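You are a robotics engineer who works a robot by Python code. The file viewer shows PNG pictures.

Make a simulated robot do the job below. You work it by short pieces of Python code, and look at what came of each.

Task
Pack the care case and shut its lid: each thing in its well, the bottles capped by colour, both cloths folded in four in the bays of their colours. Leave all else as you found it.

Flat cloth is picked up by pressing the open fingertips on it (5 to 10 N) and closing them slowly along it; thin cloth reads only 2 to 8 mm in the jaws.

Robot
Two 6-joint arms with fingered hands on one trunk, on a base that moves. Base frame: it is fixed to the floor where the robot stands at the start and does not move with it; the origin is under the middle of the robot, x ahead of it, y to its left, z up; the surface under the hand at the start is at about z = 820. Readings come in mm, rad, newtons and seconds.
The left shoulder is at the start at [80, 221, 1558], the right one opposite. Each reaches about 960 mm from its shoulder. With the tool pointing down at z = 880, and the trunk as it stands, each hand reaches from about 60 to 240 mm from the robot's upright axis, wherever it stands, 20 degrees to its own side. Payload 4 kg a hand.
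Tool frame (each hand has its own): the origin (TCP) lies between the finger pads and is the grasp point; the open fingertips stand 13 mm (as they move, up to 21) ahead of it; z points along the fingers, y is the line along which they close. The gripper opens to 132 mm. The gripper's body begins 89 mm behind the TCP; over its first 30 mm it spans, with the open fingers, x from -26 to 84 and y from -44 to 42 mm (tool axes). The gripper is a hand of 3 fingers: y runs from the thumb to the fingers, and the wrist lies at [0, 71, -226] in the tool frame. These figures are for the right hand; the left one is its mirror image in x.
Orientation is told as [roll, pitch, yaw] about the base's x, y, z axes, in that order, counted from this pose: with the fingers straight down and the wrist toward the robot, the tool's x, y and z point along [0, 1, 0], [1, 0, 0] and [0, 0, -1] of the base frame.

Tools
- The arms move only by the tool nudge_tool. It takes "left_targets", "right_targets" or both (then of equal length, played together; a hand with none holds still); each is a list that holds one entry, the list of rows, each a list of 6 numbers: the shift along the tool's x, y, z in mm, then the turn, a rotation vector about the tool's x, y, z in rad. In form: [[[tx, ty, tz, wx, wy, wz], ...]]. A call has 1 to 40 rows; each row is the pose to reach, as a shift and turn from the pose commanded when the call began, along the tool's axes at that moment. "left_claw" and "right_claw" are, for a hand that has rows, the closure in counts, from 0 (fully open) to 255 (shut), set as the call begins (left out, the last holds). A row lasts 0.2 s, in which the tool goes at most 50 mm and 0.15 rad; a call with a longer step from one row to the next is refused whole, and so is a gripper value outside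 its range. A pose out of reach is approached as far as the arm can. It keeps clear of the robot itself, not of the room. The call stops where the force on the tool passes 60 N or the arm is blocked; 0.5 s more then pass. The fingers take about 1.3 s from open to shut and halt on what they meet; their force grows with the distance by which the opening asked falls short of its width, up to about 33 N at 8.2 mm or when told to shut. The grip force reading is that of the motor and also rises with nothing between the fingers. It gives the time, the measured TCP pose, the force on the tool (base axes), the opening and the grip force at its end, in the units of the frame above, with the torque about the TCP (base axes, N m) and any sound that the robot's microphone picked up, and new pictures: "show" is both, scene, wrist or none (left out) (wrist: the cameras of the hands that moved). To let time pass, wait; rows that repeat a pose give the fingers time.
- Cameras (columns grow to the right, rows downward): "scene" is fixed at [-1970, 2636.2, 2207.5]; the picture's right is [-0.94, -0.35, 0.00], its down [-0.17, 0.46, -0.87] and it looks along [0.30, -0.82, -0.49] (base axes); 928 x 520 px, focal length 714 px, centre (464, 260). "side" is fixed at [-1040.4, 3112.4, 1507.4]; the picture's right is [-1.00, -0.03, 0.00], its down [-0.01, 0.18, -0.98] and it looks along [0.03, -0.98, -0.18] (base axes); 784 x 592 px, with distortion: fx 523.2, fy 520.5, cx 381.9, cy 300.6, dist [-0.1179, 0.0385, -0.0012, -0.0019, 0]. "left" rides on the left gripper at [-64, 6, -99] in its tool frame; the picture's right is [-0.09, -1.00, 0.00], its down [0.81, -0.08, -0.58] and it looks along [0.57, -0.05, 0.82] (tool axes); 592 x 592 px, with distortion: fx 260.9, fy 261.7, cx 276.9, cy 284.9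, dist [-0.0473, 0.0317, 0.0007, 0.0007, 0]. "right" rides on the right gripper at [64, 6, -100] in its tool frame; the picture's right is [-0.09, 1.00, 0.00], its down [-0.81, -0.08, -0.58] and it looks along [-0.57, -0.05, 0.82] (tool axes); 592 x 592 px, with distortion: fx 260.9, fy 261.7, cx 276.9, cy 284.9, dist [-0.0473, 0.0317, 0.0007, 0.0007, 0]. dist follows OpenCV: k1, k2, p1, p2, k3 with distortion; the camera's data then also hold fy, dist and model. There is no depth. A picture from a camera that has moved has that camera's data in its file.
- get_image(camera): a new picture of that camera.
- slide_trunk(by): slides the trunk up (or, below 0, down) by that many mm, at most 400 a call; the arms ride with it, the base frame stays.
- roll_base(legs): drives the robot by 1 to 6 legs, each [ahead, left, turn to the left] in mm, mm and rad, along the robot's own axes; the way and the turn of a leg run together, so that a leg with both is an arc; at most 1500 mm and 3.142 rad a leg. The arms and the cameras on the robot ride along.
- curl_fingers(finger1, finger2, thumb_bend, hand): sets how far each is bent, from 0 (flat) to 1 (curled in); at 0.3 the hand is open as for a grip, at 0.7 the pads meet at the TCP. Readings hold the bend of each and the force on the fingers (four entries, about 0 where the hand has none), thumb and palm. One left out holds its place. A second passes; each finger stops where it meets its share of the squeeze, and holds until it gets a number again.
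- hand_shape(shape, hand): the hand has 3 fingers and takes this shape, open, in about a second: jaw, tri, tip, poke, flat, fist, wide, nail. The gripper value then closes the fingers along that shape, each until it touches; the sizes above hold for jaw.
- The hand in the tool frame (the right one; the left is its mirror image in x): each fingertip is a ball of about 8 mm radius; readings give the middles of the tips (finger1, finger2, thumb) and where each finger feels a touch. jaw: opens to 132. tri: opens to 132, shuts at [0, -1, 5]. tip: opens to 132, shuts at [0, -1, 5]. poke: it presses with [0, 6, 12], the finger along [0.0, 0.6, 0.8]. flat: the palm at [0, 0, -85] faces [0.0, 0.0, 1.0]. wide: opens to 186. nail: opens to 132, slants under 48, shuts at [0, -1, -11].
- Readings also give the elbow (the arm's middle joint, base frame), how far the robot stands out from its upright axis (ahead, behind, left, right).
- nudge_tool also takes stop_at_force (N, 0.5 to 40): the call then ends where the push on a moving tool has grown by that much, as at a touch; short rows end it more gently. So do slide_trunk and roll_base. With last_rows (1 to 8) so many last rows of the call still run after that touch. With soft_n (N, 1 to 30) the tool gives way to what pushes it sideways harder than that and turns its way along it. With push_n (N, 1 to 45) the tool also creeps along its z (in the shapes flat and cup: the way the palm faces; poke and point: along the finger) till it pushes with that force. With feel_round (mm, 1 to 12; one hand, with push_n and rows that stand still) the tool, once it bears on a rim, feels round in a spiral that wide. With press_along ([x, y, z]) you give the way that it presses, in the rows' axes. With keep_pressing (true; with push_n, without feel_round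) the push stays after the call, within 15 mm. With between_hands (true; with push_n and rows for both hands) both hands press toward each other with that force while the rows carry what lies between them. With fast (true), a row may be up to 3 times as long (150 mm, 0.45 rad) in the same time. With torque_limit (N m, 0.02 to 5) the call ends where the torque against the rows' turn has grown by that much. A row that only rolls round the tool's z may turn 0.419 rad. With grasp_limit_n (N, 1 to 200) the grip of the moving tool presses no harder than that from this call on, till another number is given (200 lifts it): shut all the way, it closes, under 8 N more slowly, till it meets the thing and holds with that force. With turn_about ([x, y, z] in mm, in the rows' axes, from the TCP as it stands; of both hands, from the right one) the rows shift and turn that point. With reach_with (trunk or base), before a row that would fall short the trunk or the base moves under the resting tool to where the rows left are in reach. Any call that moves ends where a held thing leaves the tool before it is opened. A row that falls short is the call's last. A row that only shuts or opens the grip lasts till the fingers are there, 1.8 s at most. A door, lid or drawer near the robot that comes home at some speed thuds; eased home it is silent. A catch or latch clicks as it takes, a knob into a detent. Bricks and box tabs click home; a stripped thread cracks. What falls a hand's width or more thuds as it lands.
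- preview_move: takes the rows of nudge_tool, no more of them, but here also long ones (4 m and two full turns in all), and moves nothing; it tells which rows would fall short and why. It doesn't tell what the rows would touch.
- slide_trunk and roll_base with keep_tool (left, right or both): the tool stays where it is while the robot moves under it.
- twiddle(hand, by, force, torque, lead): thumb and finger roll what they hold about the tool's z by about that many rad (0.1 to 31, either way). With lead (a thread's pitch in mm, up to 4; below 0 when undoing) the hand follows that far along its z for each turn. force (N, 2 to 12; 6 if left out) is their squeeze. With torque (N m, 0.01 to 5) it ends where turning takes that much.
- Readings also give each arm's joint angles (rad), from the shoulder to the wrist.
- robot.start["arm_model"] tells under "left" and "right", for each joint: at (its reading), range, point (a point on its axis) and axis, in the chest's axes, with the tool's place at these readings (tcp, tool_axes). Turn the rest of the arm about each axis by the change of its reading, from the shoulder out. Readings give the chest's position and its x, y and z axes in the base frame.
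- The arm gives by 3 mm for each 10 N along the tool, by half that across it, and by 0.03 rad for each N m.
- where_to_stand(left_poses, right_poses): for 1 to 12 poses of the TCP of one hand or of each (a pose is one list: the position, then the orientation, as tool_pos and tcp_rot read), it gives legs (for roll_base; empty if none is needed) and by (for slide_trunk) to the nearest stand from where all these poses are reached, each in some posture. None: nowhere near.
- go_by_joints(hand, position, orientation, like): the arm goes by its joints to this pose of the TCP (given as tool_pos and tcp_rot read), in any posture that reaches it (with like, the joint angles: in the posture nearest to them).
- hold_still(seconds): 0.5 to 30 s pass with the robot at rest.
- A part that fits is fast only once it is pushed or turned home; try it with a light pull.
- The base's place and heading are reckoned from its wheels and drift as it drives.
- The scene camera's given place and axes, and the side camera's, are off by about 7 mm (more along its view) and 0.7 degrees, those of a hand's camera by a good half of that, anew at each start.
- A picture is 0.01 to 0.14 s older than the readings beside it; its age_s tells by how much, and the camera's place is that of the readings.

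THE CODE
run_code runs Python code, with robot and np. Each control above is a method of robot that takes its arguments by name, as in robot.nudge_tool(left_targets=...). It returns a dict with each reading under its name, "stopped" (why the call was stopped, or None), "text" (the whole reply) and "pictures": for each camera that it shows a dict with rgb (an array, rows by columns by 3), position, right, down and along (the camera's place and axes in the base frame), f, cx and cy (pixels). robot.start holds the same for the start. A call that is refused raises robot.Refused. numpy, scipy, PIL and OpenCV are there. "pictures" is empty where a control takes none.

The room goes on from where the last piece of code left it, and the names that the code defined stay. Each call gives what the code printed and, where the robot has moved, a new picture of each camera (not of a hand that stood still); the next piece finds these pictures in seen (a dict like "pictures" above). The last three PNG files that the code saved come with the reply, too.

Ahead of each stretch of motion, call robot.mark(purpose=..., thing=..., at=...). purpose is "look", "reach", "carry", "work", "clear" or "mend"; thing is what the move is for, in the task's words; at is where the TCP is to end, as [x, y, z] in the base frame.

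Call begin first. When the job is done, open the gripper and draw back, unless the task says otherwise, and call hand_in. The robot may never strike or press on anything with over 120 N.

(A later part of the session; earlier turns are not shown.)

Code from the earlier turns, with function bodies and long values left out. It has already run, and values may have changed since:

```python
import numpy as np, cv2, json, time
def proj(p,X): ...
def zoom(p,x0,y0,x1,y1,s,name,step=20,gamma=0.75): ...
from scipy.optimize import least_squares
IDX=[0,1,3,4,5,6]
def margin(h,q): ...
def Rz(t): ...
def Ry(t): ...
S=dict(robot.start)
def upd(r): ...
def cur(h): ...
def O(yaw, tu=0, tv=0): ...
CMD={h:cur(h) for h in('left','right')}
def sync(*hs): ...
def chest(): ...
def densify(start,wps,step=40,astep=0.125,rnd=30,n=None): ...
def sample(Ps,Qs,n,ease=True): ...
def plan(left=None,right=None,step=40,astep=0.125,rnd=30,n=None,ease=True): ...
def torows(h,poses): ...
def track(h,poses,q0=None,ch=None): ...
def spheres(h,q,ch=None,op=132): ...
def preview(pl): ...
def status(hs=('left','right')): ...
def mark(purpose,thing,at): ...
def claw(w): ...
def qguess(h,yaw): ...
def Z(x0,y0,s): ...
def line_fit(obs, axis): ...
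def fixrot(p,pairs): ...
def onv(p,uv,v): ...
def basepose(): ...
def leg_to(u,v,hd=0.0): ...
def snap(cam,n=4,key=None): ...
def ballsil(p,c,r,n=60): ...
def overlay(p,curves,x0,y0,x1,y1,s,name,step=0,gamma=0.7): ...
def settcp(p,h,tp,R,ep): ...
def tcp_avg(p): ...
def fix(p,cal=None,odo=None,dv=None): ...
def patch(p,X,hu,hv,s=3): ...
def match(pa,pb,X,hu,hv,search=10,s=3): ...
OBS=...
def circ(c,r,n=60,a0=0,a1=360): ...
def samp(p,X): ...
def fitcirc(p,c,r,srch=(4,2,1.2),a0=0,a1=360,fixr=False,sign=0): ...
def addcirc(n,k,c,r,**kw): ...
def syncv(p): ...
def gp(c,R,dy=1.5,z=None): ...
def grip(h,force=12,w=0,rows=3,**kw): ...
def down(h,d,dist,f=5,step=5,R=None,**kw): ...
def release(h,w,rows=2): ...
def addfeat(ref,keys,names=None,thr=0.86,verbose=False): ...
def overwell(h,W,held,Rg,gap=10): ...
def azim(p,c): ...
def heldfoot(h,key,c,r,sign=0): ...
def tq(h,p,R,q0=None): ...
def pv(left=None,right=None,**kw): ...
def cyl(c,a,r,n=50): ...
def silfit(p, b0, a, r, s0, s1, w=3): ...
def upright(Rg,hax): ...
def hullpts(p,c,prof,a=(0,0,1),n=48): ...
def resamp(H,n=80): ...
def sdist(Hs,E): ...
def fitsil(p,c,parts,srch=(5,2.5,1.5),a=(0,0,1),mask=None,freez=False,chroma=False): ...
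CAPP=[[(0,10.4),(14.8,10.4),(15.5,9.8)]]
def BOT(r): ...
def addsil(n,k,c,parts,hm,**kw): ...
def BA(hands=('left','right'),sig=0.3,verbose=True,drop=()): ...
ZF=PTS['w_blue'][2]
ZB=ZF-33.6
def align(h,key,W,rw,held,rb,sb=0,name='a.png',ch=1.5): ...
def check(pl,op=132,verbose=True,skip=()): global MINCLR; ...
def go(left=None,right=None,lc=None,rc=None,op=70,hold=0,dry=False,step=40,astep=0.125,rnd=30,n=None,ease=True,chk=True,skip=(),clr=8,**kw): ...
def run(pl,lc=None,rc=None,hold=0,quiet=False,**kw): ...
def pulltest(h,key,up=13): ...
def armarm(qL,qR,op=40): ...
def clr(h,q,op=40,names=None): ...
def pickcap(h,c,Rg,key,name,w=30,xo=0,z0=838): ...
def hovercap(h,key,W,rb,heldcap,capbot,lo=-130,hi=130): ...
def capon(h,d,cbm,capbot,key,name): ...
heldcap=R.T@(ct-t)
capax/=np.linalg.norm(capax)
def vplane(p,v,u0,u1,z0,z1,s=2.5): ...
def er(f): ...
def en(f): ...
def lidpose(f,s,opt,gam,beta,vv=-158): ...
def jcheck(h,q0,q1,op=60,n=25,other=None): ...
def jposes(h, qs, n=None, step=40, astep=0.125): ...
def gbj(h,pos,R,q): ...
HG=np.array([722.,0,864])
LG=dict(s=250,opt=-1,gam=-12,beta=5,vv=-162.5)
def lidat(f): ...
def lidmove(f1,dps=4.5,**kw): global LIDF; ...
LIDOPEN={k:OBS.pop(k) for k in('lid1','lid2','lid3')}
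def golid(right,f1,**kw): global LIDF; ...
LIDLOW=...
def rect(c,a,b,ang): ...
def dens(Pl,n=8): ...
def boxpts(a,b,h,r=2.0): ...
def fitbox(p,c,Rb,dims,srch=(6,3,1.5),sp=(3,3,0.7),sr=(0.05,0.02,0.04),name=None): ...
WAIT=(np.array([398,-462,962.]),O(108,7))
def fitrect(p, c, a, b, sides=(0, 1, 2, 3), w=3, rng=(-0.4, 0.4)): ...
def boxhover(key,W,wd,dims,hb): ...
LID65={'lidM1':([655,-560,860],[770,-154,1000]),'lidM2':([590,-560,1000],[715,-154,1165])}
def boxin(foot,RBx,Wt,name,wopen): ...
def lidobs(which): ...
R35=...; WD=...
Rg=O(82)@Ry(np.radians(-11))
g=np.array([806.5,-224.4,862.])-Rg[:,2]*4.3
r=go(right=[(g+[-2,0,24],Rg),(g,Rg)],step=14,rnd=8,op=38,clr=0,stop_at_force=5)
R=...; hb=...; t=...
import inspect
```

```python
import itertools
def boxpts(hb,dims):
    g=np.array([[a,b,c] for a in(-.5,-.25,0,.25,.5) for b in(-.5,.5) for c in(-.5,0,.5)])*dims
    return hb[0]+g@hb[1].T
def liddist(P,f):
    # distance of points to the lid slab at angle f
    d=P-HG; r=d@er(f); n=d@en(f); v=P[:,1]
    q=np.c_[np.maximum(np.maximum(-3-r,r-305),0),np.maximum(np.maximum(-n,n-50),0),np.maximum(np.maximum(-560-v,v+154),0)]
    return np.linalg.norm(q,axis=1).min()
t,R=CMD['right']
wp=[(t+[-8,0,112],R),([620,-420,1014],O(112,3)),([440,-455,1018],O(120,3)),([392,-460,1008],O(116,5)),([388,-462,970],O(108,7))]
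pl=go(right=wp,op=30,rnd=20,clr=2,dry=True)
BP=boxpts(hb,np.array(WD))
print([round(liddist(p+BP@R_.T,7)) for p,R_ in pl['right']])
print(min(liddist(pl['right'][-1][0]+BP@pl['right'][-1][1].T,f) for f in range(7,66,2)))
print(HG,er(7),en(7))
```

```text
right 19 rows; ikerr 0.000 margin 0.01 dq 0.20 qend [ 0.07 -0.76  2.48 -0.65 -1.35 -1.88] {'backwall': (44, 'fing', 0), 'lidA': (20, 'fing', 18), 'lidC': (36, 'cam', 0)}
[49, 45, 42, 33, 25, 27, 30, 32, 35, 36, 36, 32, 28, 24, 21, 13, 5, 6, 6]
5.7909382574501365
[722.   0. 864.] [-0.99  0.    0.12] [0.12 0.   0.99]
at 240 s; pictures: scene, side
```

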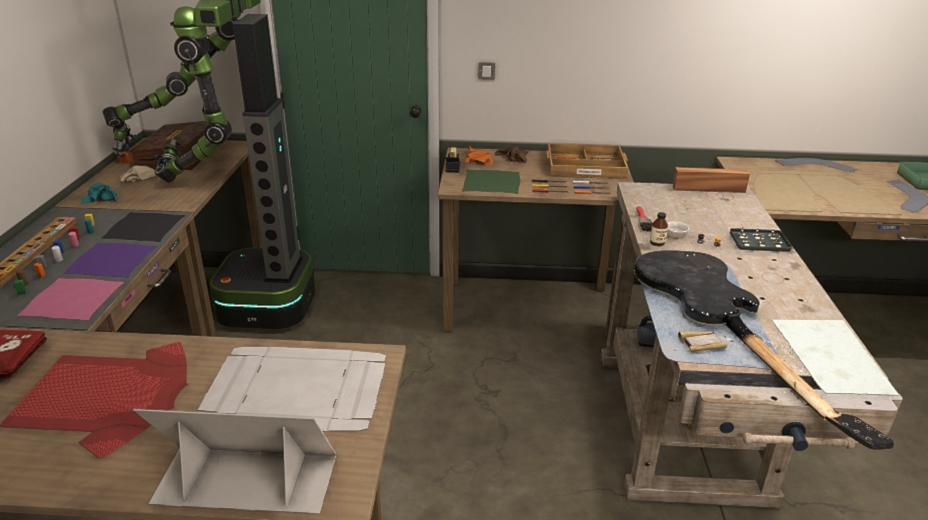

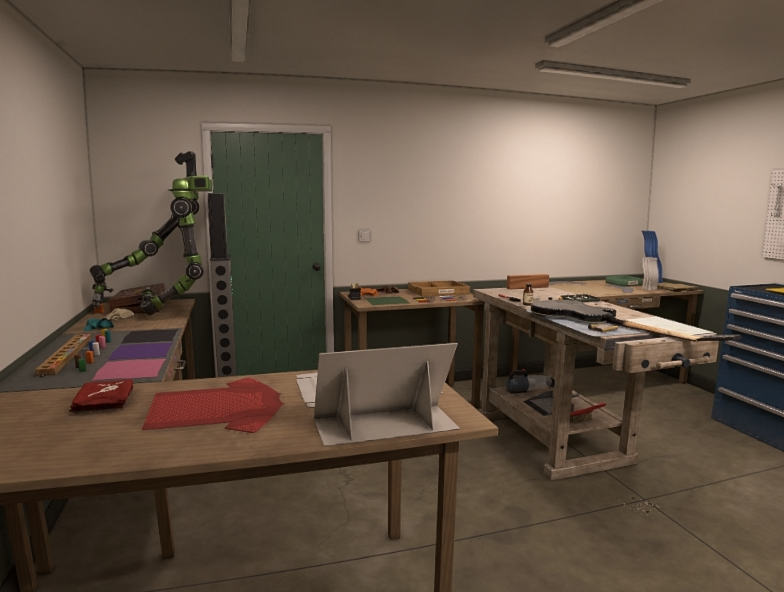

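```python
def liddist(P,f):
    d=P-HG; r=d@er(f); n=d@en(f); v=P[:,1]
    L=np.where(np.abs(v+357)<45,306,291)
    q=np.c_[np.maximum(np.maximum(-3-r,r-L),0),np.maximum(np.maximum(-n,n-50),0),np.maximum(np.maximum(-560-v,v+154),0)]
    return np.linalg.norm(q,axis=1).min()
wp=[(t+[-8,0,112],R),([620,-420,1010],O(112,3)),([440,-455,1012],O(120,3)),([398,-460,1002],O(116,4)),([393,-464,962],O(108,5))]
pl=plan(right=wp,rnd=20); res=check(pl,op=30)
print([round(margin('right',q),2) for q,e in res['right']])
print([round(liddist(p+BP@R_.T,7)) for p,R_ in pl['right']])
print(min(liddist(pl['right'][-1][0]+BP@pl['right'][-1][1].T,f) for f in range(7,66,2)))
print(np.array([q for q,e in res['right']])[::3])
print([ (j['range']) for j in robot.start['arm_model']['right']['joints']] if 'joints' in robot.start['arm_model']['right'] else robot.start['arm_model']['right'].keys())
```

```text
right 19 rows; ikerr 0.000 margin 0.03 dq 0.20 qend [ 0.08 -0.72  2.44 -0.64 -1.38 -1.92] {'backwall': (44, 'fing', 0), 'lidA': (12, 'fing', 18), 'lidC': (36, 'cam', 0)}
[np.float64(0.37), np.float64(0.25), np.float64(0.16), np.float64(0.11), np.float64(0.1), np.float64(0.11), np.float64(0.13), np.float64(0.16), np.float64(0.2), np.float64(0.24), np.float64(0.27), np.float64(0.29), np.float64(0.26), np.float64(0.17), np.float64(0.09), np.float64(0.04), np.float64(0.03), np.float64(0.09), np.float64(0.12)]
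[49, 45, 42, 34, 24, 26, 28, 29, 31, 33, 32, 28, 24, 20, 16, 9, 13, 15, 15]
15.442781647869708
[[-0.41  0.68  0.    0.7  -0.68 -1.64 -0.89]
 [-0.4   0.55  0.    1.2  -0.73 -1.9  -1.18]
 [-0.3   0.27  0.    1.67 -0.77 -1.88 -1.61]
 [-0.14  0.05  0.    2.01 -0.71 -1.77 -1.99]
 [-0.05 -0.24  0.    2.31 -0.64 -1.68 -2.15]
 [ 0.05 -0.59  0.    2.53 -0.58 -1.49 -2.19]
 [ 0.08 -0.72  0.    2.44 -0.64 -1.38 -1.92]]
dict_keys(['at', 'range', 'point', 'axis', 'slides', 'tcp', 'tool_axes'])
at 240 s; pictures: none, as the robot has not moved
```

```python
W=np.array([484.3,-463.2,ZF]); Rg=hb[1].T; tgt=W+[0,0,13+27.5]-Rg@hb[0]
mark('carry','wax',tgt)
r=go(right=wp,op=30,rnd=20,clr=2)
if r and not r['stopped']:
    mark('work','lid',lidat(65)[0]); r=lidmove(65,dps=6); lidobs(LID65)
    mark('carry','wax',tgt)
    r=go(right=[(tgt+[-12,6,32],Rg),(tgt,Rg)],op=26,step=30,rnd=15,clr=2)
    if r: foot,RBx=boxhover('wax_h',W,(56,22),WD,hb)
```

```text
right 19 rows; ikerr 0.000 margin 0.03 dq 0.20 qend [ 0.08 -0.72  2.44 -0.64 -1.38 -1.92] {'backwall': (44, 'fing', 0), 'lidA': (12, 'fing', 18), 'lidC': (36, 'cam', 0)}
right pos [ 393.5 -465.4  962.9] rpy [ -4.4   1.6 108.3] F [ 0.5  0.8 -0.3] M [0.03 0.01 0.01] w 16.2 gf 13.6 dcmd [ 0.5 -1.4  0.9]
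left pos [ 639.4 -165.4 1100.5] rpy [ 79.9  23.2 168.1] F [-0.7 -3.1 -0.9] M [-0.09 -0.    0.21] w 46.8 gf 9.9 dcmd [ 0.6 -2.9 -0.5]
radial -0.5 normal -1.0 v -3.1 [5.7, 5.4, 0.0, 0.0, 9.4, 0.1]
right 6 rows; ikerr 0.000 margin 0.15 dq 0.09 qend [ 0.07 -0.45  2.17 -0.65 -1.5  -1.59] {'case': (35, 'fing', 5)}
right pos [ 484.  -465.4  915.1] rpy [-10.6  -2.6  90.4] F [-0.4  0.2 -0.2] M [0.03 0.01 0.  ] w 16.2 gf 14.1 dcmd [ 1.4 -1.6  2.8]
Traceback (most recent call last):
  File "code106", line 8, in <module>
    if r: foot,RBx=boxhover('wax_h',W,(56,22),WD,hb)
                   ~~~~~~~~^^^^^^^^^^^^^^^^^^^^^^^^^
  File "code97", line 13, in boxhover
    cB,RBx=fitbox(p,t+R@hb[0],R@hb[1],dims,srch=(3,1.5),sp=(1,1,0.3),sr=(0.03,0.006,0.03)); foot=cB-RBx[:,2]*dims[2]/2
           ~~~~~~^^^^^^^^^^^^^^^^^^^^^^^^^^^^^^^^^^^^^^^^^^^^^^^^^^^^^^^^^^^^^^^^^^^^^^^^^
  File "code95", line 9, in fitbox
    BP=boxpts(*dims); im=p['rgb'].astype(float); ch=255*im/(im.sum(2,keepdims=True)+20); F=np.concatenate([ch*1.0,im.mean(2,keepdims=True)*0.6],2)
TypeError: boxpts() takes 2 positional arguments but 3 were given
at 250 s; pictures: scene, right, left, side
```

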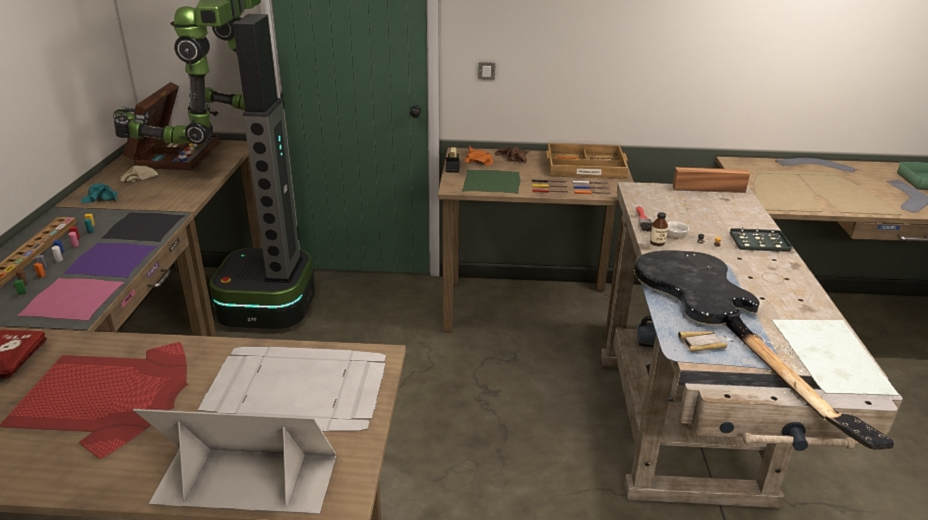

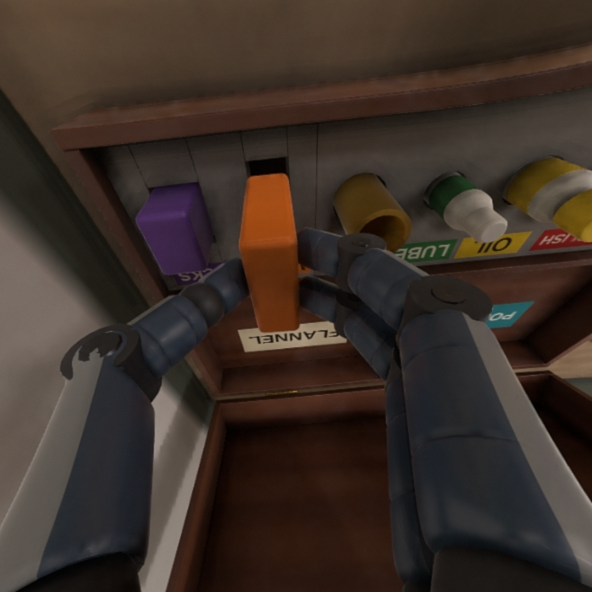

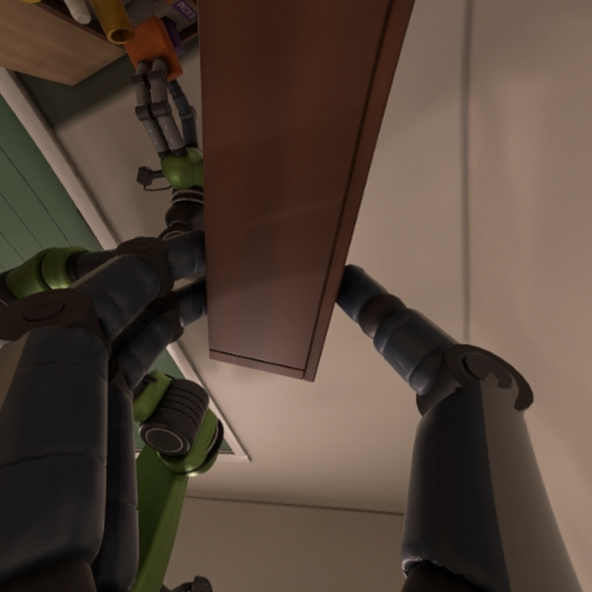

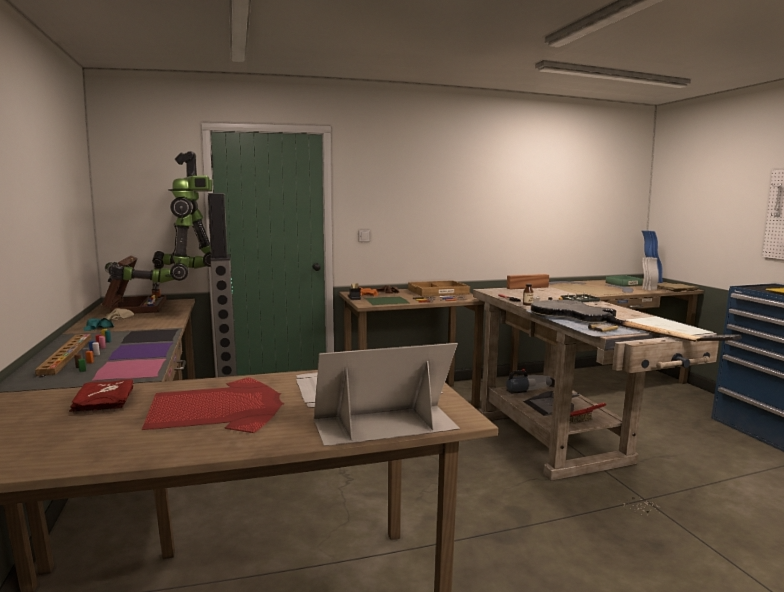

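```python
import linecache
src=''.join(linecache.getlines('code95'))
exec(src[:src.index('def fitbox')])
foot,RBx=boxhover('wax_h',W,(56,22),WD,hb)
```

```text
box [ 484.88 -464.82  894.16] rot(deg) [1.91 0.44 0.02] res 0.35
foot - well [ 0.36 -0.71 14.94] well edges {0: (-0.6, 10.8), 2: (-0.3, 7.4), 3: (1.1, 7.2)}
at 250 s; pictures: a.png
```

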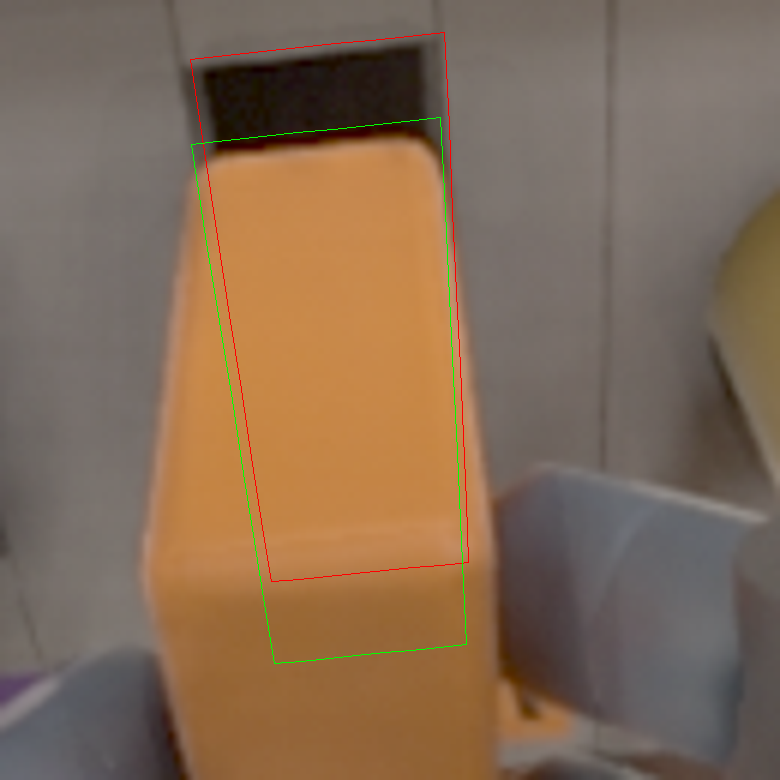

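```python
ok=boxin(foot,RBx,W+[0.4,-0.7,0],'the wax',25); print(ok); status(['right'])
```

```text
STOPPED: stopped in row 11 (right hand): the force on the tool changed by as much as was asked
right pos [ 481.8 -463.   874.5] rpy [-11.1  -0.7  90.5] F [-0.3 -0.2  0.5] M [-0.03  0.02  0.01] w 16.5 gf 13.7 dcmd [0. 0. 0.]
foot z 8.359413345999315
True
right pos [ 481.6 -462.5  874.4] rpy [-11.1  -0.7  90.5] F [ 1.3 -1.5  0.1] M [ 0.08 -0.   -0.06] w 25.7 gf 0.1 dcmd [-0.2  0.5 -0.1]
at 254 s; pictures: scene, right, side
```

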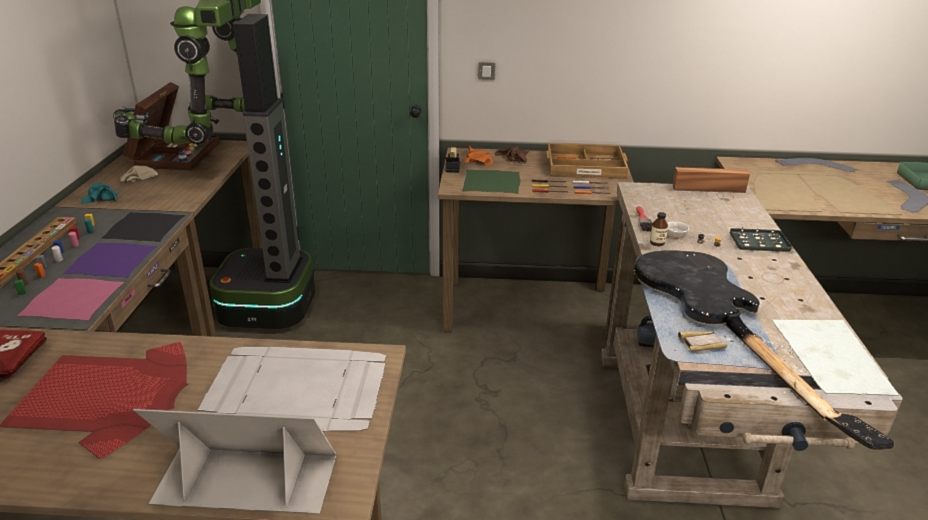

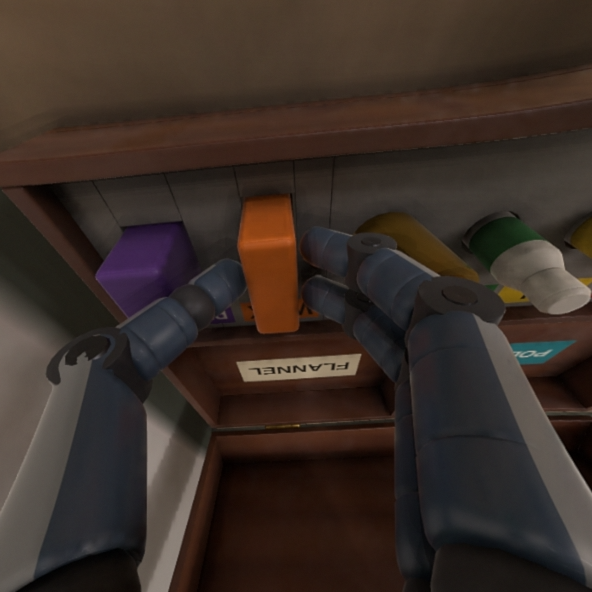

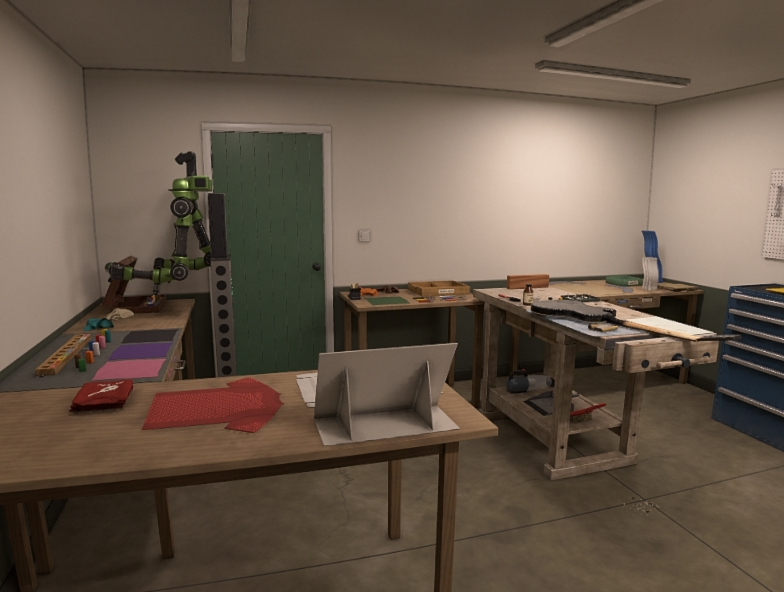

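```python
cG=np.array([768.2,-513.5,ZB])
lidobs(LIDLOW)
q0=np.array(S['right_joint angles'])
for yaw in(80,90,100):
  for tu in(-6,-4,-2,0,2):
    for tv in (0,-3):
        Rg=O(yaw,tu,tv); g=gp(cG,Rg,2.3,834); q,e=tq('right',g,Rg,[-0.41,0.68,0,0.7,-0.68,-1.64,-0.89])
        print(yaw,tu,tv,round(e,3),round(margin('right',q),2),q[IDX].round(2),{k:v for k,v in clr('right',q,30).items() if v<40})
lidobs(LID65)
```

```text
80 -6 0 0.0 0.37 [ 0.1   0.75  0.4  -0.72 -1.38 -1.31] {'bench': 0, 'backwall': 11, 'rightwall': 34, 'case': 31, 'lidB': 33, 'lidC': 3}
80 -6 -3 0.0 0.34 [ 0.08  0.76  0.37 -0.77 -1.39 -1.26] {'bench': -1, 'backwall': 12, 'rightwall': 37, 'case': 30, 'lidB': 33, 'lidC': 2}
80 -4 0 0.0 0.52 [ 0.1   0.67  0.55 -0.71 -1.41 -1.33] {'bench': 0, 'backwall': 19, 'rightwall': 34, 'case': 31, 'lidB': 29, 'lidC': 1}
80 -4 -3 0.0 0.49 [ 0.08  0.68  0.53 -0.76 -1.42 -1.29] {'bench': 0, 'backwall': 20, 'rightwall': 37, 'case': 31, 'lidB': 29, 'lidC': 0}
80 -2 0 0.0 0.59 [ 0.1   0.62  0.65 -0.71 -1.42 -1.34] {'bench': 1, 'backwall': 27, 'rightwall': 34, 'case': 31, 'lidB': 24, 'lidC': -1}
80 -2 -3 0.0 0.58 [ 0.08  0.62  0.63 -0.76 -1.42 -1.3 ] {'bench': 0, 'backwall': 27, 'rightwall': 37, 'case': 31, 'lidB': 24, 'lidC': -2}
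80 0 0 0.0 0.59 [ 0.1   0.58  0.73 -0.71 -1.41 -1.34] {'bench': 2, 'backwall': 35, 'rightwall': 34, 'case': 31, 'lidB': 20, 'lidC': -3}
80 0 -3 0.0 0.58 [ 0.08  0.58  0.71 -0.76 -1.42 -1.31] {'bench': 0, 'backwall': 35, 'rightwall': 37, 'case': 31, 'lidB': 20, 'lidC': -4}
80 2 0 0.0 0.6 [ 0.11  0.54  0.79 -0.7  -1.41 -1.34] {'bench': 1, 'rightwall': 34, 'case': 30, 'lidB': 16, 'lidC': -5}
80 2 -3 0.0 0.59 [ 0.08  0.54  0.78 -0.76 -1.42 -1.3 ] {'bench': 0, 'rightwall': 37, 'case': 30, 'lidB': 16, 'lidC': -6}
90 -6 0 0.0 0.57 [ 0.1   0.64  0.6  -0.73 -1.34 -1.5 ] {'bench': 0, 'backwall': 23, 'rightwall': 34, 'case': 27, 'lidB': 32, 'lidC': 3}
90 -6 -3 0.0 0.55 [ 0.08  0.65  0.58 -0.78 -1.35 -1.47] {'bench': -1, 'backwall': 24, 'rightwall': 37, 'case': 27, 'lidB': 32, 'lidC': 3}
90 -4 0 0.0 0.65 [ 0.1   0.6   0.69 -0.72 -1.35 -1.51] {'bench': 1, 'backwall': 31, 'rightwall': 34, 'case': 27, 'lidB': 27, 'lidC': 1}
90 -4 -3 0.0 0.64 [ 0.08  0.6   0.67 -0.78 -1.35 -1.47] {'bench': 0, 'backwall': 31, 'rightwall': 37, 'case': 27, 'lidB': 27, 'lidC': 1}
90 -2 0 0.0 0.67 [ 0.1   0.56  0.76 -0.72 -1.34 -1.51] {'bench': 1, 'backwall': 39, 'rightwall': 34, 'case': 27, 'lidB': 23, 'lidC': -1}
90 -2 -3 0.0 0.66 [ 0.08  0.56  0.74 -0.77 -1.35 -1.47] {'bench': 0, 'backwall': 39, 'rightwall': 37, 'case': 27, 'lidB': 23, 'lidC': -1}
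90 0 0 0.0 0.67 [ 0.1   0.52  0.82 -0.72 -1.33 -1.5 ] {'bench': 2, 'rightwall': 34, 'case': 26, 'lidB': 19, 'lidC': -3}
90 0 -3 0.0 0.67 [ 0.08  0.52  0.81 -0.77 -1.34 -1.46] {'bench': 0, 'rightwall': 37, 'case': 26, 'lidB': 18, 'lidC': -3}
90 2 0 0.0 0.69 [ 0.11  0.49  0.88 -0.72 -1.32 -1.49] {'bench': 1, 'rightwall': 34, 'case': 25, 'lidB': 14, 'lidC': -5}
90 2 -3 0.0 0.68 [ 0.08  0.49  0.86 -0.77 -1.33 -1.46] {'bench': 0, 'rightwall': 37, 'case': 24, 'lidB': 14, 'lidC': -6}
100 -6 0 0.0 0.69 [ 0.1   0.58  0.73 -0.72 -1.27 -1.68] {'bench': 1, 'backwall': 35, 'rightwall': 34, 'case': 23, 'lidB': 32, 'lidC': 3}
100 -6 -3 0.0 0.68 [ 0.08  0.58  0.71 -0.77 -1.28 -1.64] {'bench': 0, 'backwall': 35, 'rightwall': 37, 'case': 23, 'lidB': 32, 'lidC': 3}
100 -4 0 0.0 0.74 [ 0.11  0.54  0.79 -0.71 -1.26 -1.68] {'bench': 1, 'rightwall': 34, 'case': 23, 'lidB': 28, 'lidC': 1}
100 -4 -3 0.0 0.73 [ 0.08  0.54  0.78 -0.77 -1.27 -1.64] {'bench': 0, 'rightwall': 37, 'case': 22, 'lidB': 28, 'lidC': 1}
100 -2 0 0.0 0.75 [ 0.11  0.5   0.85 -0.71 -1.25 -1.67] {'bench': 1, 'rightwall': 34, 'case': 22, 'lidB': 23, 'lidC': -1}
100 -2 -3 0.0 0.74 [ 0.09  0.51  0.84 -0.77 -1.26 -1.63] {'bench': 0, 'rightwall': 37, 'case': 22, 'lidB': 23, 'lidC': -1}
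100 0 0 0.0 0.77 [ 0.11  0.47  0.9  -0.71 -1.24 -1.66] {'bench': 2, 'rightwall': 34, 'case': 21, 'lidB': 19, 'lidC': -3}
100 0 -3 0.0 0.76 [ 0.09  0.47  0.89 -0.77 -1.25 -1.62] {'bench': 0, 'rightwall': 37, 'case': 20, 'lidB': 19, 'lidC': -3}
100 2 0 0.0 0.78 [ 0.11  0.44  0.95 -0.71 -1.23 -1.65] {'bench': 1, 'rightwall': 34, 'case': 19, 'lidB': 15, 'lidC': -5}
100 2 -3 0.0 0.77 [ 0.09  0.44  0.94 -0.77 -1.24 -1.61] {'bench': 0, 'rightwall': 37, 'case': 19, 'lidB': 15, 'lidC': -5}
at 254 s; pictures: none, as the robot has not moved
```

```python
t,R=CMD['right']
mark('clear','the wax',WAIT[0])
r=go(right=[(t+[-4,0,50],R),WAIT],op=26,rnd=20,clr=-1,step=35)
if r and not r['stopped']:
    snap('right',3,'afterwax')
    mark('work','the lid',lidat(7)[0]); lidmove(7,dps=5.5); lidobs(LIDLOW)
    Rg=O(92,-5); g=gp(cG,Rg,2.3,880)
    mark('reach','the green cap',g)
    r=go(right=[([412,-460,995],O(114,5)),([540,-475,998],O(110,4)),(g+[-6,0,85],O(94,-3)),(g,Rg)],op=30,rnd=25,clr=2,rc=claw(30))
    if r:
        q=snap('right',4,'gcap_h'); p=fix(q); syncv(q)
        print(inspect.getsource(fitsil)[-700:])
```

```text
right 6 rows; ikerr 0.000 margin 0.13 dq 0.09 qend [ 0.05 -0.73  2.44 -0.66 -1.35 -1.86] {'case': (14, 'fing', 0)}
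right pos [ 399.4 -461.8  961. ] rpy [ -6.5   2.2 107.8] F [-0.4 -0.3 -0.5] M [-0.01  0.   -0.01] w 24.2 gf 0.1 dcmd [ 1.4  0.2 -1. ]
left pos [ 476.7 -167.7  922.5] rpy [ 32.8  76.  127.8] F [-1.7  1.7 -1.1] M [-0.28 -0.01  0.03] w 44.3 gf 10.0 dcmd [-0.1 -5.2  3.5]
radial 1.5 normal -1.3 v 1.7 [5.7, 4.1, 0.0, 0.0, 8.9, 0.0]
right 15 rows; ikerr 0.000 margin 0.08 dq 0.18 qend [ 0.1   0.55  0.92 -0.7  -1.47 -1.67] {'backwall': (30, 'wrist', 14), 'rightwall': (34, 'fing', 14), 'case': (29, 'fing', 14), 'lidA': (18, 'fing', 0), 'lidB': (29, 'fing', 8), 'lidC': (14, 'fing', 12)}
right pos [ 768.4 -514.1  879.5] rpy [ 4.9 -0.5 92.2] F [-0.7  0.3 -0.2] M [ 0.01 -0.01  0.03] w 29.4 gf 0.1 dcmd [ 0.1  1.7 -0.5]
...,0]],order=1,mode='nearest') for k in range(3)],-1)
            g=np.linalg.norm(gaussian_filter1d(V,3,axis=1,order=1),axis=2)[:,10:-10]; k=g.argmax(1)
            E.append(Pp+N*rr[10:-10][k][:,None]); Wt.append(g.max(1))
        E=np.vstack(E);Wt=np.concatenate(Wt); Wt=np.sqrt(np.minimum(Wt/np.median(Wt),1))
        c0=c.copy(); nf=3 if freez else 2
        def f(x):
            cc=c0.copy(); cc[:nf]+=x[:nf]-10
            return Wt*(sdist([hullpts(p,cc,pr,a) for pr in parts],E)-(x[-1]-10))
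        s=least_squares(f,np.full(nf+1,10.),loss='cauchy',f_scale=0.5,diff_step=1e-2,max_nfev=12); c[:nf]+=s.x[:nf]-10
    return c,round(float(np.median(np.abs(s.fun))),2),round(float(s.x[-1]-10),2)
at 263 s; pictures: scene, right, left, side
```

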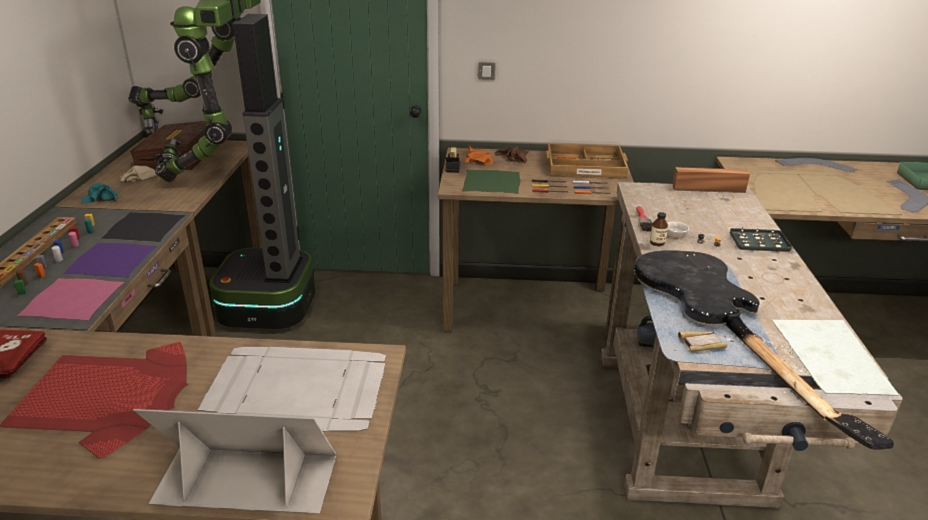

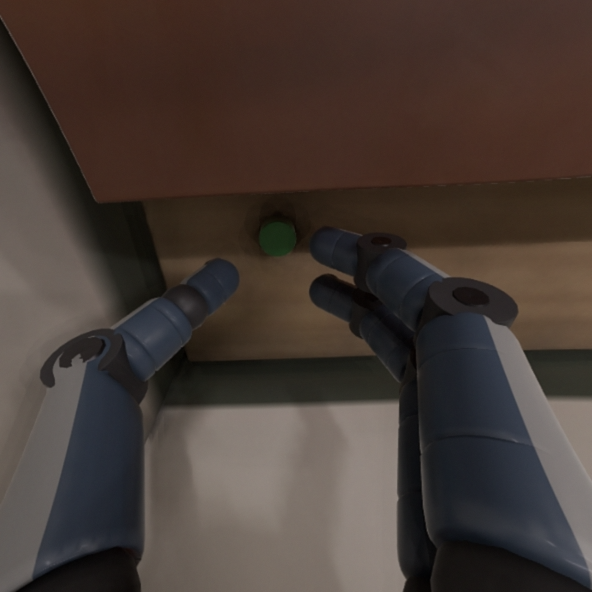

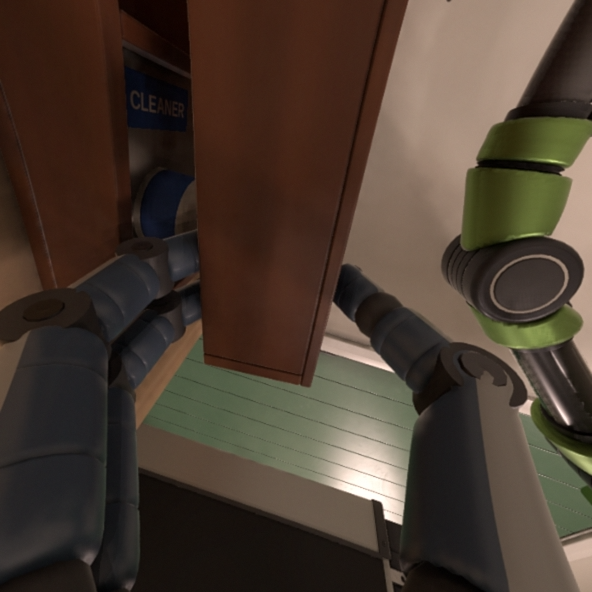

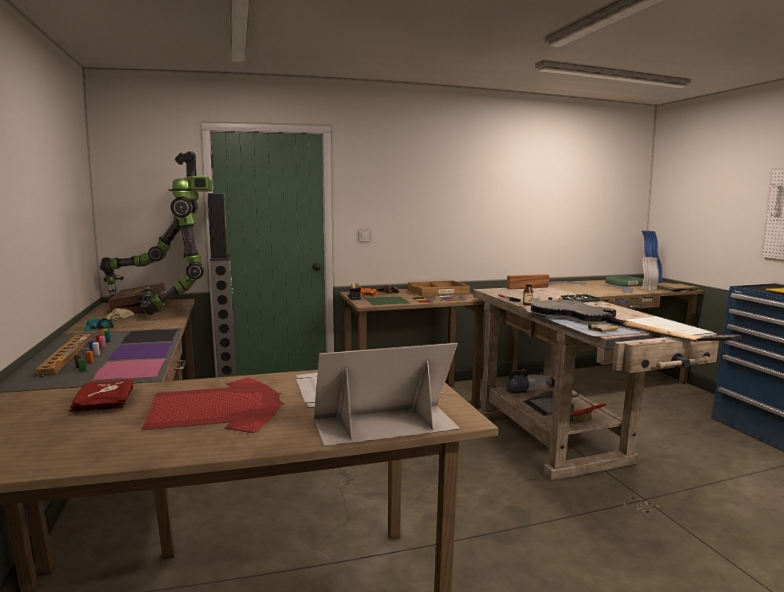

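```python
print(CAPP)
c,e,b=fitsil(p,cG.copy(),CAPP,chroma=True); print(c,e,b)
ct,rr,e=fitcirc(p,c+[0,0,15.5],10.1,srch=(2.5,1)); print(ct,rr,e)
u,v=proj(p,ct)[0].astype(int); _=overlay(p,[proj(p,circ(ct,rr)),proj(p,circ(c,10.4))],u-50,v-55,u+50,v+35,6,'a.png',gamma=0.45)
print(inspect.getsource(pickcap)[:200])
```

```text
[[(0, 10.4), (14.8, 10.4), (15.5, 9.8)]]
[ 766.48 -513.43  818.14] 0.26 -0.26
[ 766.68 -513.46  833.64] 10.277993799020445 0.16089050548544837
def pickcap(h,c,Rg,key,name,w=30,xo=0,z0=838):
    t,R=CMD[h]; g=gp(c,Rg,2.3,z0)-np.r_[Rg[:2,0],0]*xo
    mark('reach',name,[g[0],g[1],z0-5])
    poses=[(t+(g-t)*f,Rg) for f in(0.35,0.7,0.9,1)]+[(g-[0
at 263 s; pictures: a.png
```

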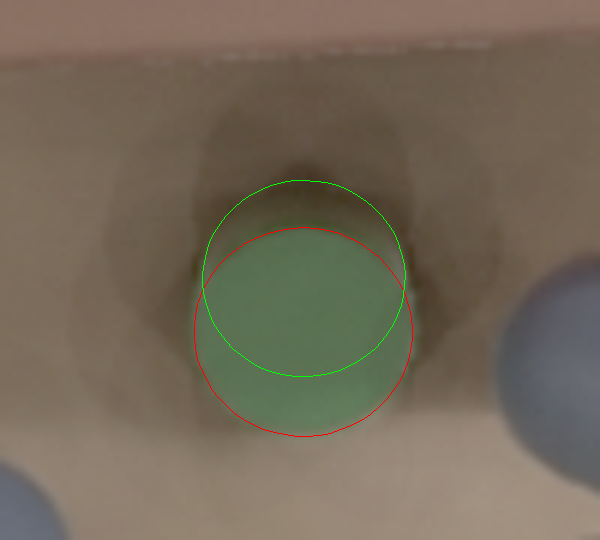

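```python
c=np.array([767.0,-513.45,ZB]); Rg=O(92,-4); h='right'
t,R=CMD[h]; g=gp(c,Rg,2.3,840)
mark('reach','the green cap',g-[0,0,5])
poses=[(t+(g-t)*f,Rg) for f in(0.35,0.7,0.9,1)]+[(g-[0,0,k],Rg) for k in(2,4,6,8,10)]
r=run({h:poses},stop_at_force=2.5)
print(S['right_finger forces'],S['right_fingertips'])
if cur(h)[0][2]<838.5: grip(h,15,rows=4)
status()
```

```text
STOPPED: stopped in row 9 (right hand): the force on the tool changed by as much as was asked
right pos [ 769.6 -515.8  835. ] rpy [ 4.   0.  91.8] F [0.4 0.5 1.2] M [ 0.04 -0.    0.  ] w 30.1 gf 0.0 dcmd [0. 0. 0.]
[0.0, 0.7, 0.0, 0.0, 0.1, 0.0] [[12.0, 23.8, 6.1], [-11.9, 23.2, 4.7], [0.2, -23.5, 4.6]]
right pos [ 768.5 -516.   836.7] rpy [ 4.   0.  91.8] F [ 0.  -0.3  0.1] M [-0.01 -0.01  0.  ] w 12.0 gf 10.5 dcmd [-1.  -0.2  1.7]
tips [[12.0, 13.7, 6.1], [-11.8, 12.8, 3.8], [0.0, -13.5, 2.6]] [7.3, 5.6, 0.0, 0.1, 10.9, 0.0]
left pos [ 477.5 -168.2  922. ] rpy [ 32.3  76.5 127. ] F [ 0.3  1.1 -3. ] M [-0.27  0.    0.08] w 44.0 gf 10.1 dcmd [ 0.6 -5.7  3. ]
right pos [ 768.5 -516.   836.7] rpy [ 4.   0.  91.8] F [ 0.  -0.3  0.1] M [-0.01 -0.01  0.  ] w 12.0 gf 10.5 dcmd [-1.  -0.2  1.7]
at 269 s; pictures: scene, right, side
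```

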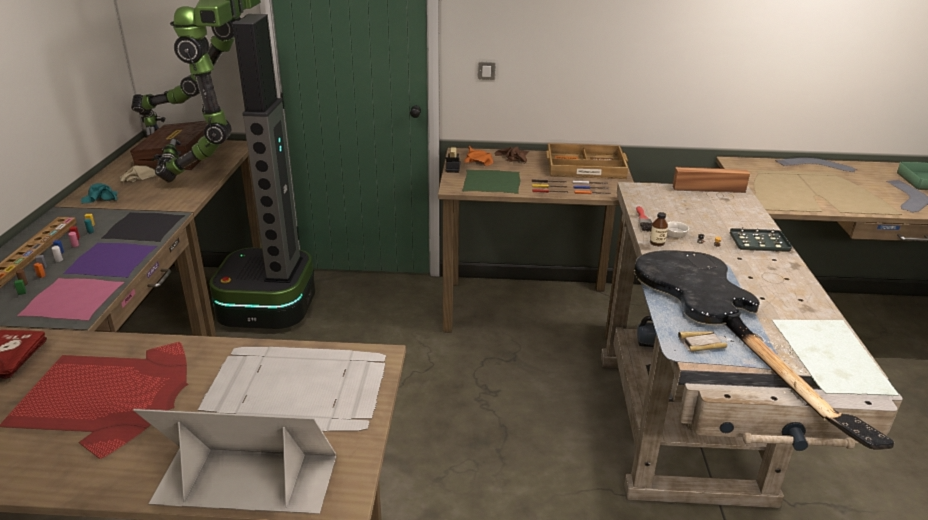

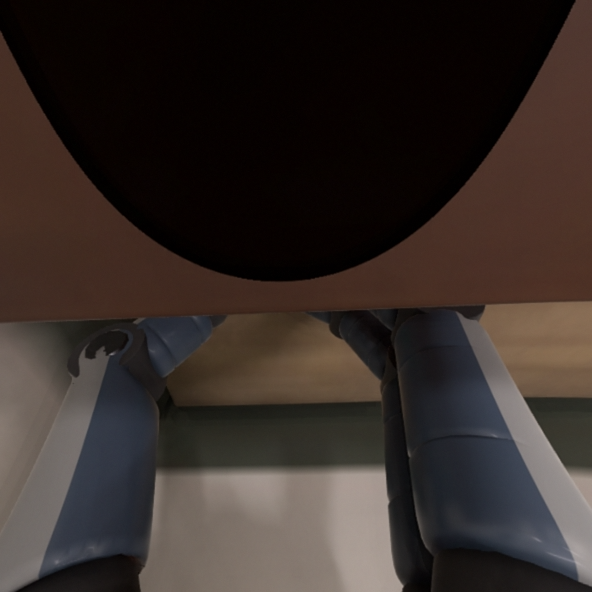

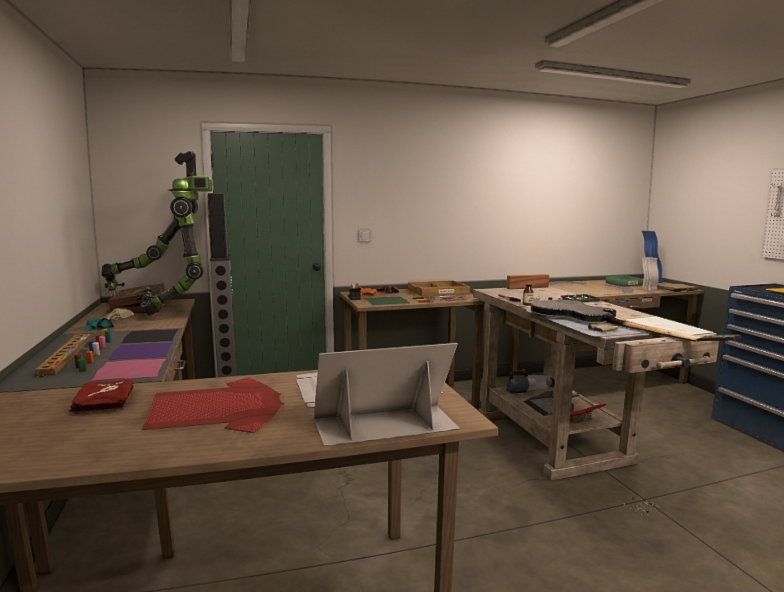

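```python
t,R=CMD['right']
mark('carry','the green cap',WAIT[0])
r=go(right=[(t+[0,0,60],R),(t+[-6,2,125],R)],op=16,rnd=15,clr=-6)
q=snap('right',4,'gcap_l'); p=fix(q); t,R=p['tcpc']; syncv(q)
print(S['right_fingertips'],S['right_finger forces'])
_=zoom(q,215,200,345,310,6,'a.png',step=10,gamma=0.55)
```

```text
right 6 rows; ikerr 0.000 margin 0.34 dq 0.13 qend [ 0.1   0.49  1.25 -0.7  -1.67 -1.82] {'bench': (18, 'fing', 0), 'backwall': (32, 'wrist', 0), 'rightwall': (35, 'fing', 0), 'case': (28, 'fing', 0), 'lidB': (35, 'cam', 0), 'lidC': (16, 'fing', 3)}
right pos [ 762.1 -514.3  961.1] rpy [ 4.   0.  91.8] F [0.2 0.2 0.1] M [ 0.02 -0.03 -0.01] w 12.9 gf 10.3 dcmd [-1.5 -0.5  1.1]
[[11.6, 14.1, 5.7], [-11.8, 12.8, 3.8], [-0.5, -13.3, 3.2]] [7.5, 5.8, 0.0, 0.0, 10.1, 0.0]
at 270 s; pictures: scene, right, side, a.png
```

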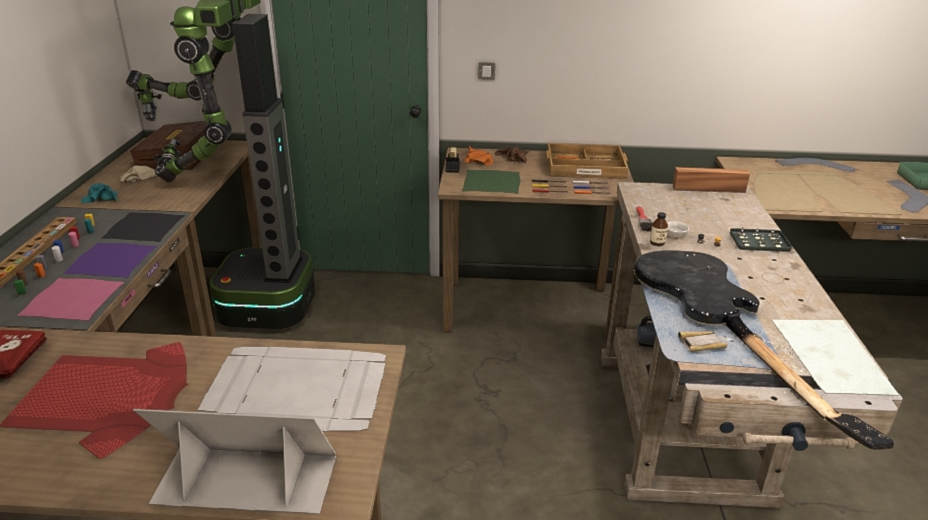

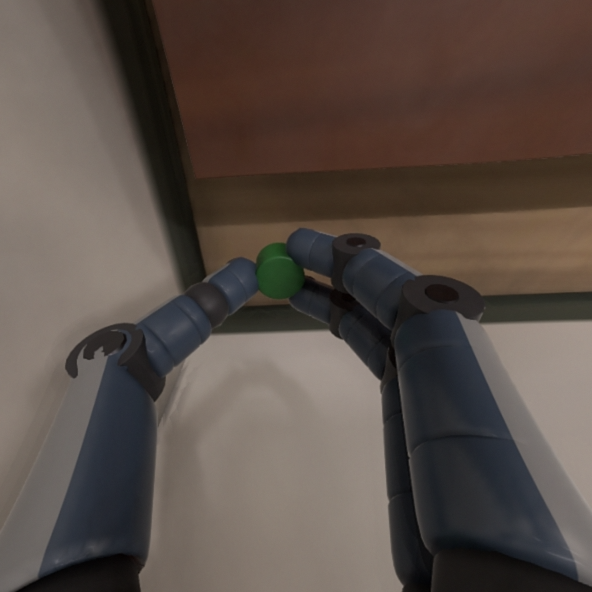

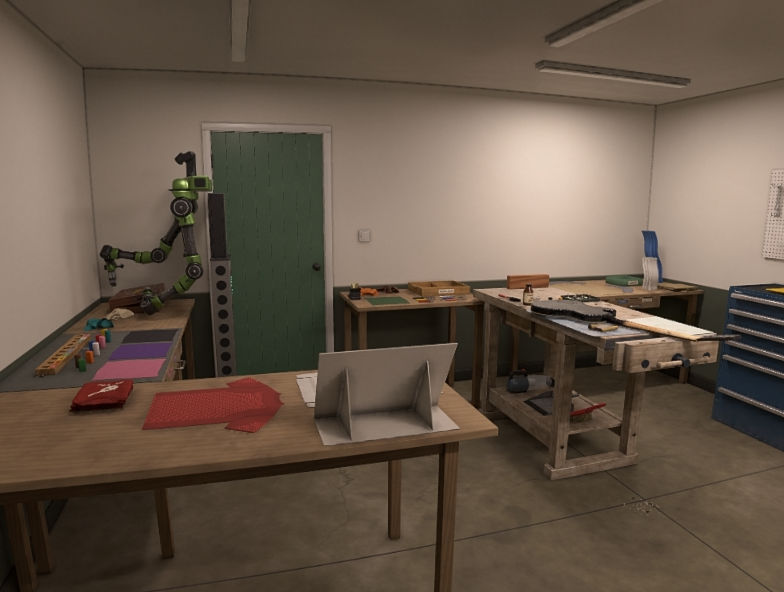

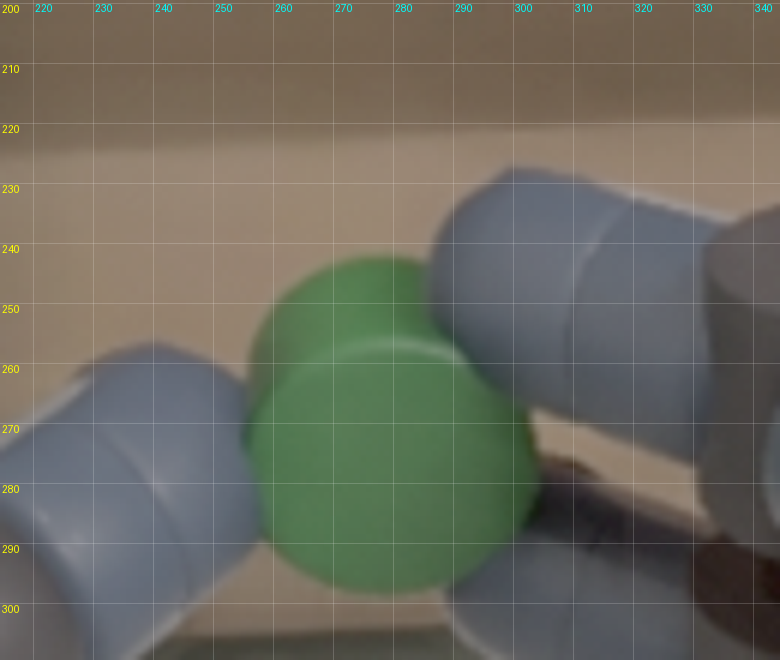

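```python
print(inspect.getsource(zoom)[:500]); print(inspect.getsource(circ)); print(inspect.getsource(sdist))
def Z(P,x0=215,y0=200,s=6): return (np.array(P,float)+0.5)/s+[x0,y0]-0.5
Etop=Z([(385,594),(320,583),(440,583),(280,555),(490,551),(540,470),(525,515),(532,420)])
Ehl=Z([(400,342),(330,355),(450,350),(290,385)])
Ebot=Z([(380,256),(320,270),(280,300),(420,261),(255,345)])
def capcurves(x):
    a=np.array([x[3],x[4],-1.]); a/=np.linalg.norm(a); top=x[:3]
    e1=np.cross(a,[0,1,0]); e1/=np.linalg.norm(e1); e2=np.cross(a,e1); th=np.linspace(0,2*np.pi,90)[:,None]; C=np.cos(th)*e1+np.sin(th)*e2
    return [proj(p,t+(top-a*d+C*r_)@R.T) for d,r_ in((0.4,10.2),(15.5,10.4))]
def f(x):
    A,Bc=capcurves(x); H=lambda c_:cv2.convexHull(c_.astype(np.float32)).reshape(-1,2)
    return np.r_[sdist([H(A)],Etop),sdist([H(A)],Ehl)*0.6,sdist([H(Bc)],Ebot),(x[2]-2.5)/2]
from scipy.optimize import minimize
s=least_squares(lambda y:f((y-10)*[1,1,1,.05,.05]),10+np.array([0,2,2,0,0.]),diff_step=3e-3); x=(s.x-10)*[1,1,1,.05,.05]; print(x,s.fun.round(2))
_=overlay(p,capcurves(x),235,220,325,310,7,'a.png',gamma=0.55)
print('expected axis',O(92,-4).T@[0,0,1], 'previous',heldcap,capax)
```

```text
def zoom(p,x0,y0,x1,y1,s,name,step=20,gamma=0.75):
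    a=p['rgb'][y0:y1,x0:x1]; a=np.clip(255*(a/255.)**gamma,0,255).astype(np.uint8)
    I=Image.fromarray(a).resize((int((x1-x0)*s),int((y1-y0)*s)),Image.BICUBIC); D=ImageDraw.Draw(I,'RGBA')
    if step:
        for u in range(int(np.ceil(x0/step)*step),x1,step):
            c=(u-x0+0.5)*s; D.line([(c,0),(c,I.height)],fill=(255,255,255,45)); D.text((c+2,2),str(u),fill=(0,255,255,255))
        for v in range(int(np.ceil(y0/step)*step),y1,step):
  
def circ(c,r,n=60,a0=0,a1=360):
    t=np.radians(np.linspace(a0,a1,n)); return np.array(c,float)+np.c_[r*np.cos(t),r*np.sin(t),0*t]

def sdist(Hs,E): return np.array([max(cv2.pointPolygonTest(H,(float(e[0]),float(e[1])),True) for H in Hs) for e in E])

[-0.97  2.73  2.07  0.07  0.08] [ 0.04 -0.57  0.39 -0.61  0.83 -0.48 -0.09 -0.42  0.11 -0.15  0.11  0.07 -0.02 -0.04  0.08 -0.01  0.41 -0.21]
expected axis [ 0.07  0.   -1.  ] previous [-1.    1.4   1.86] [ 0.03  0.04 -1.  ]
at 270 s; pictures: a.png
```

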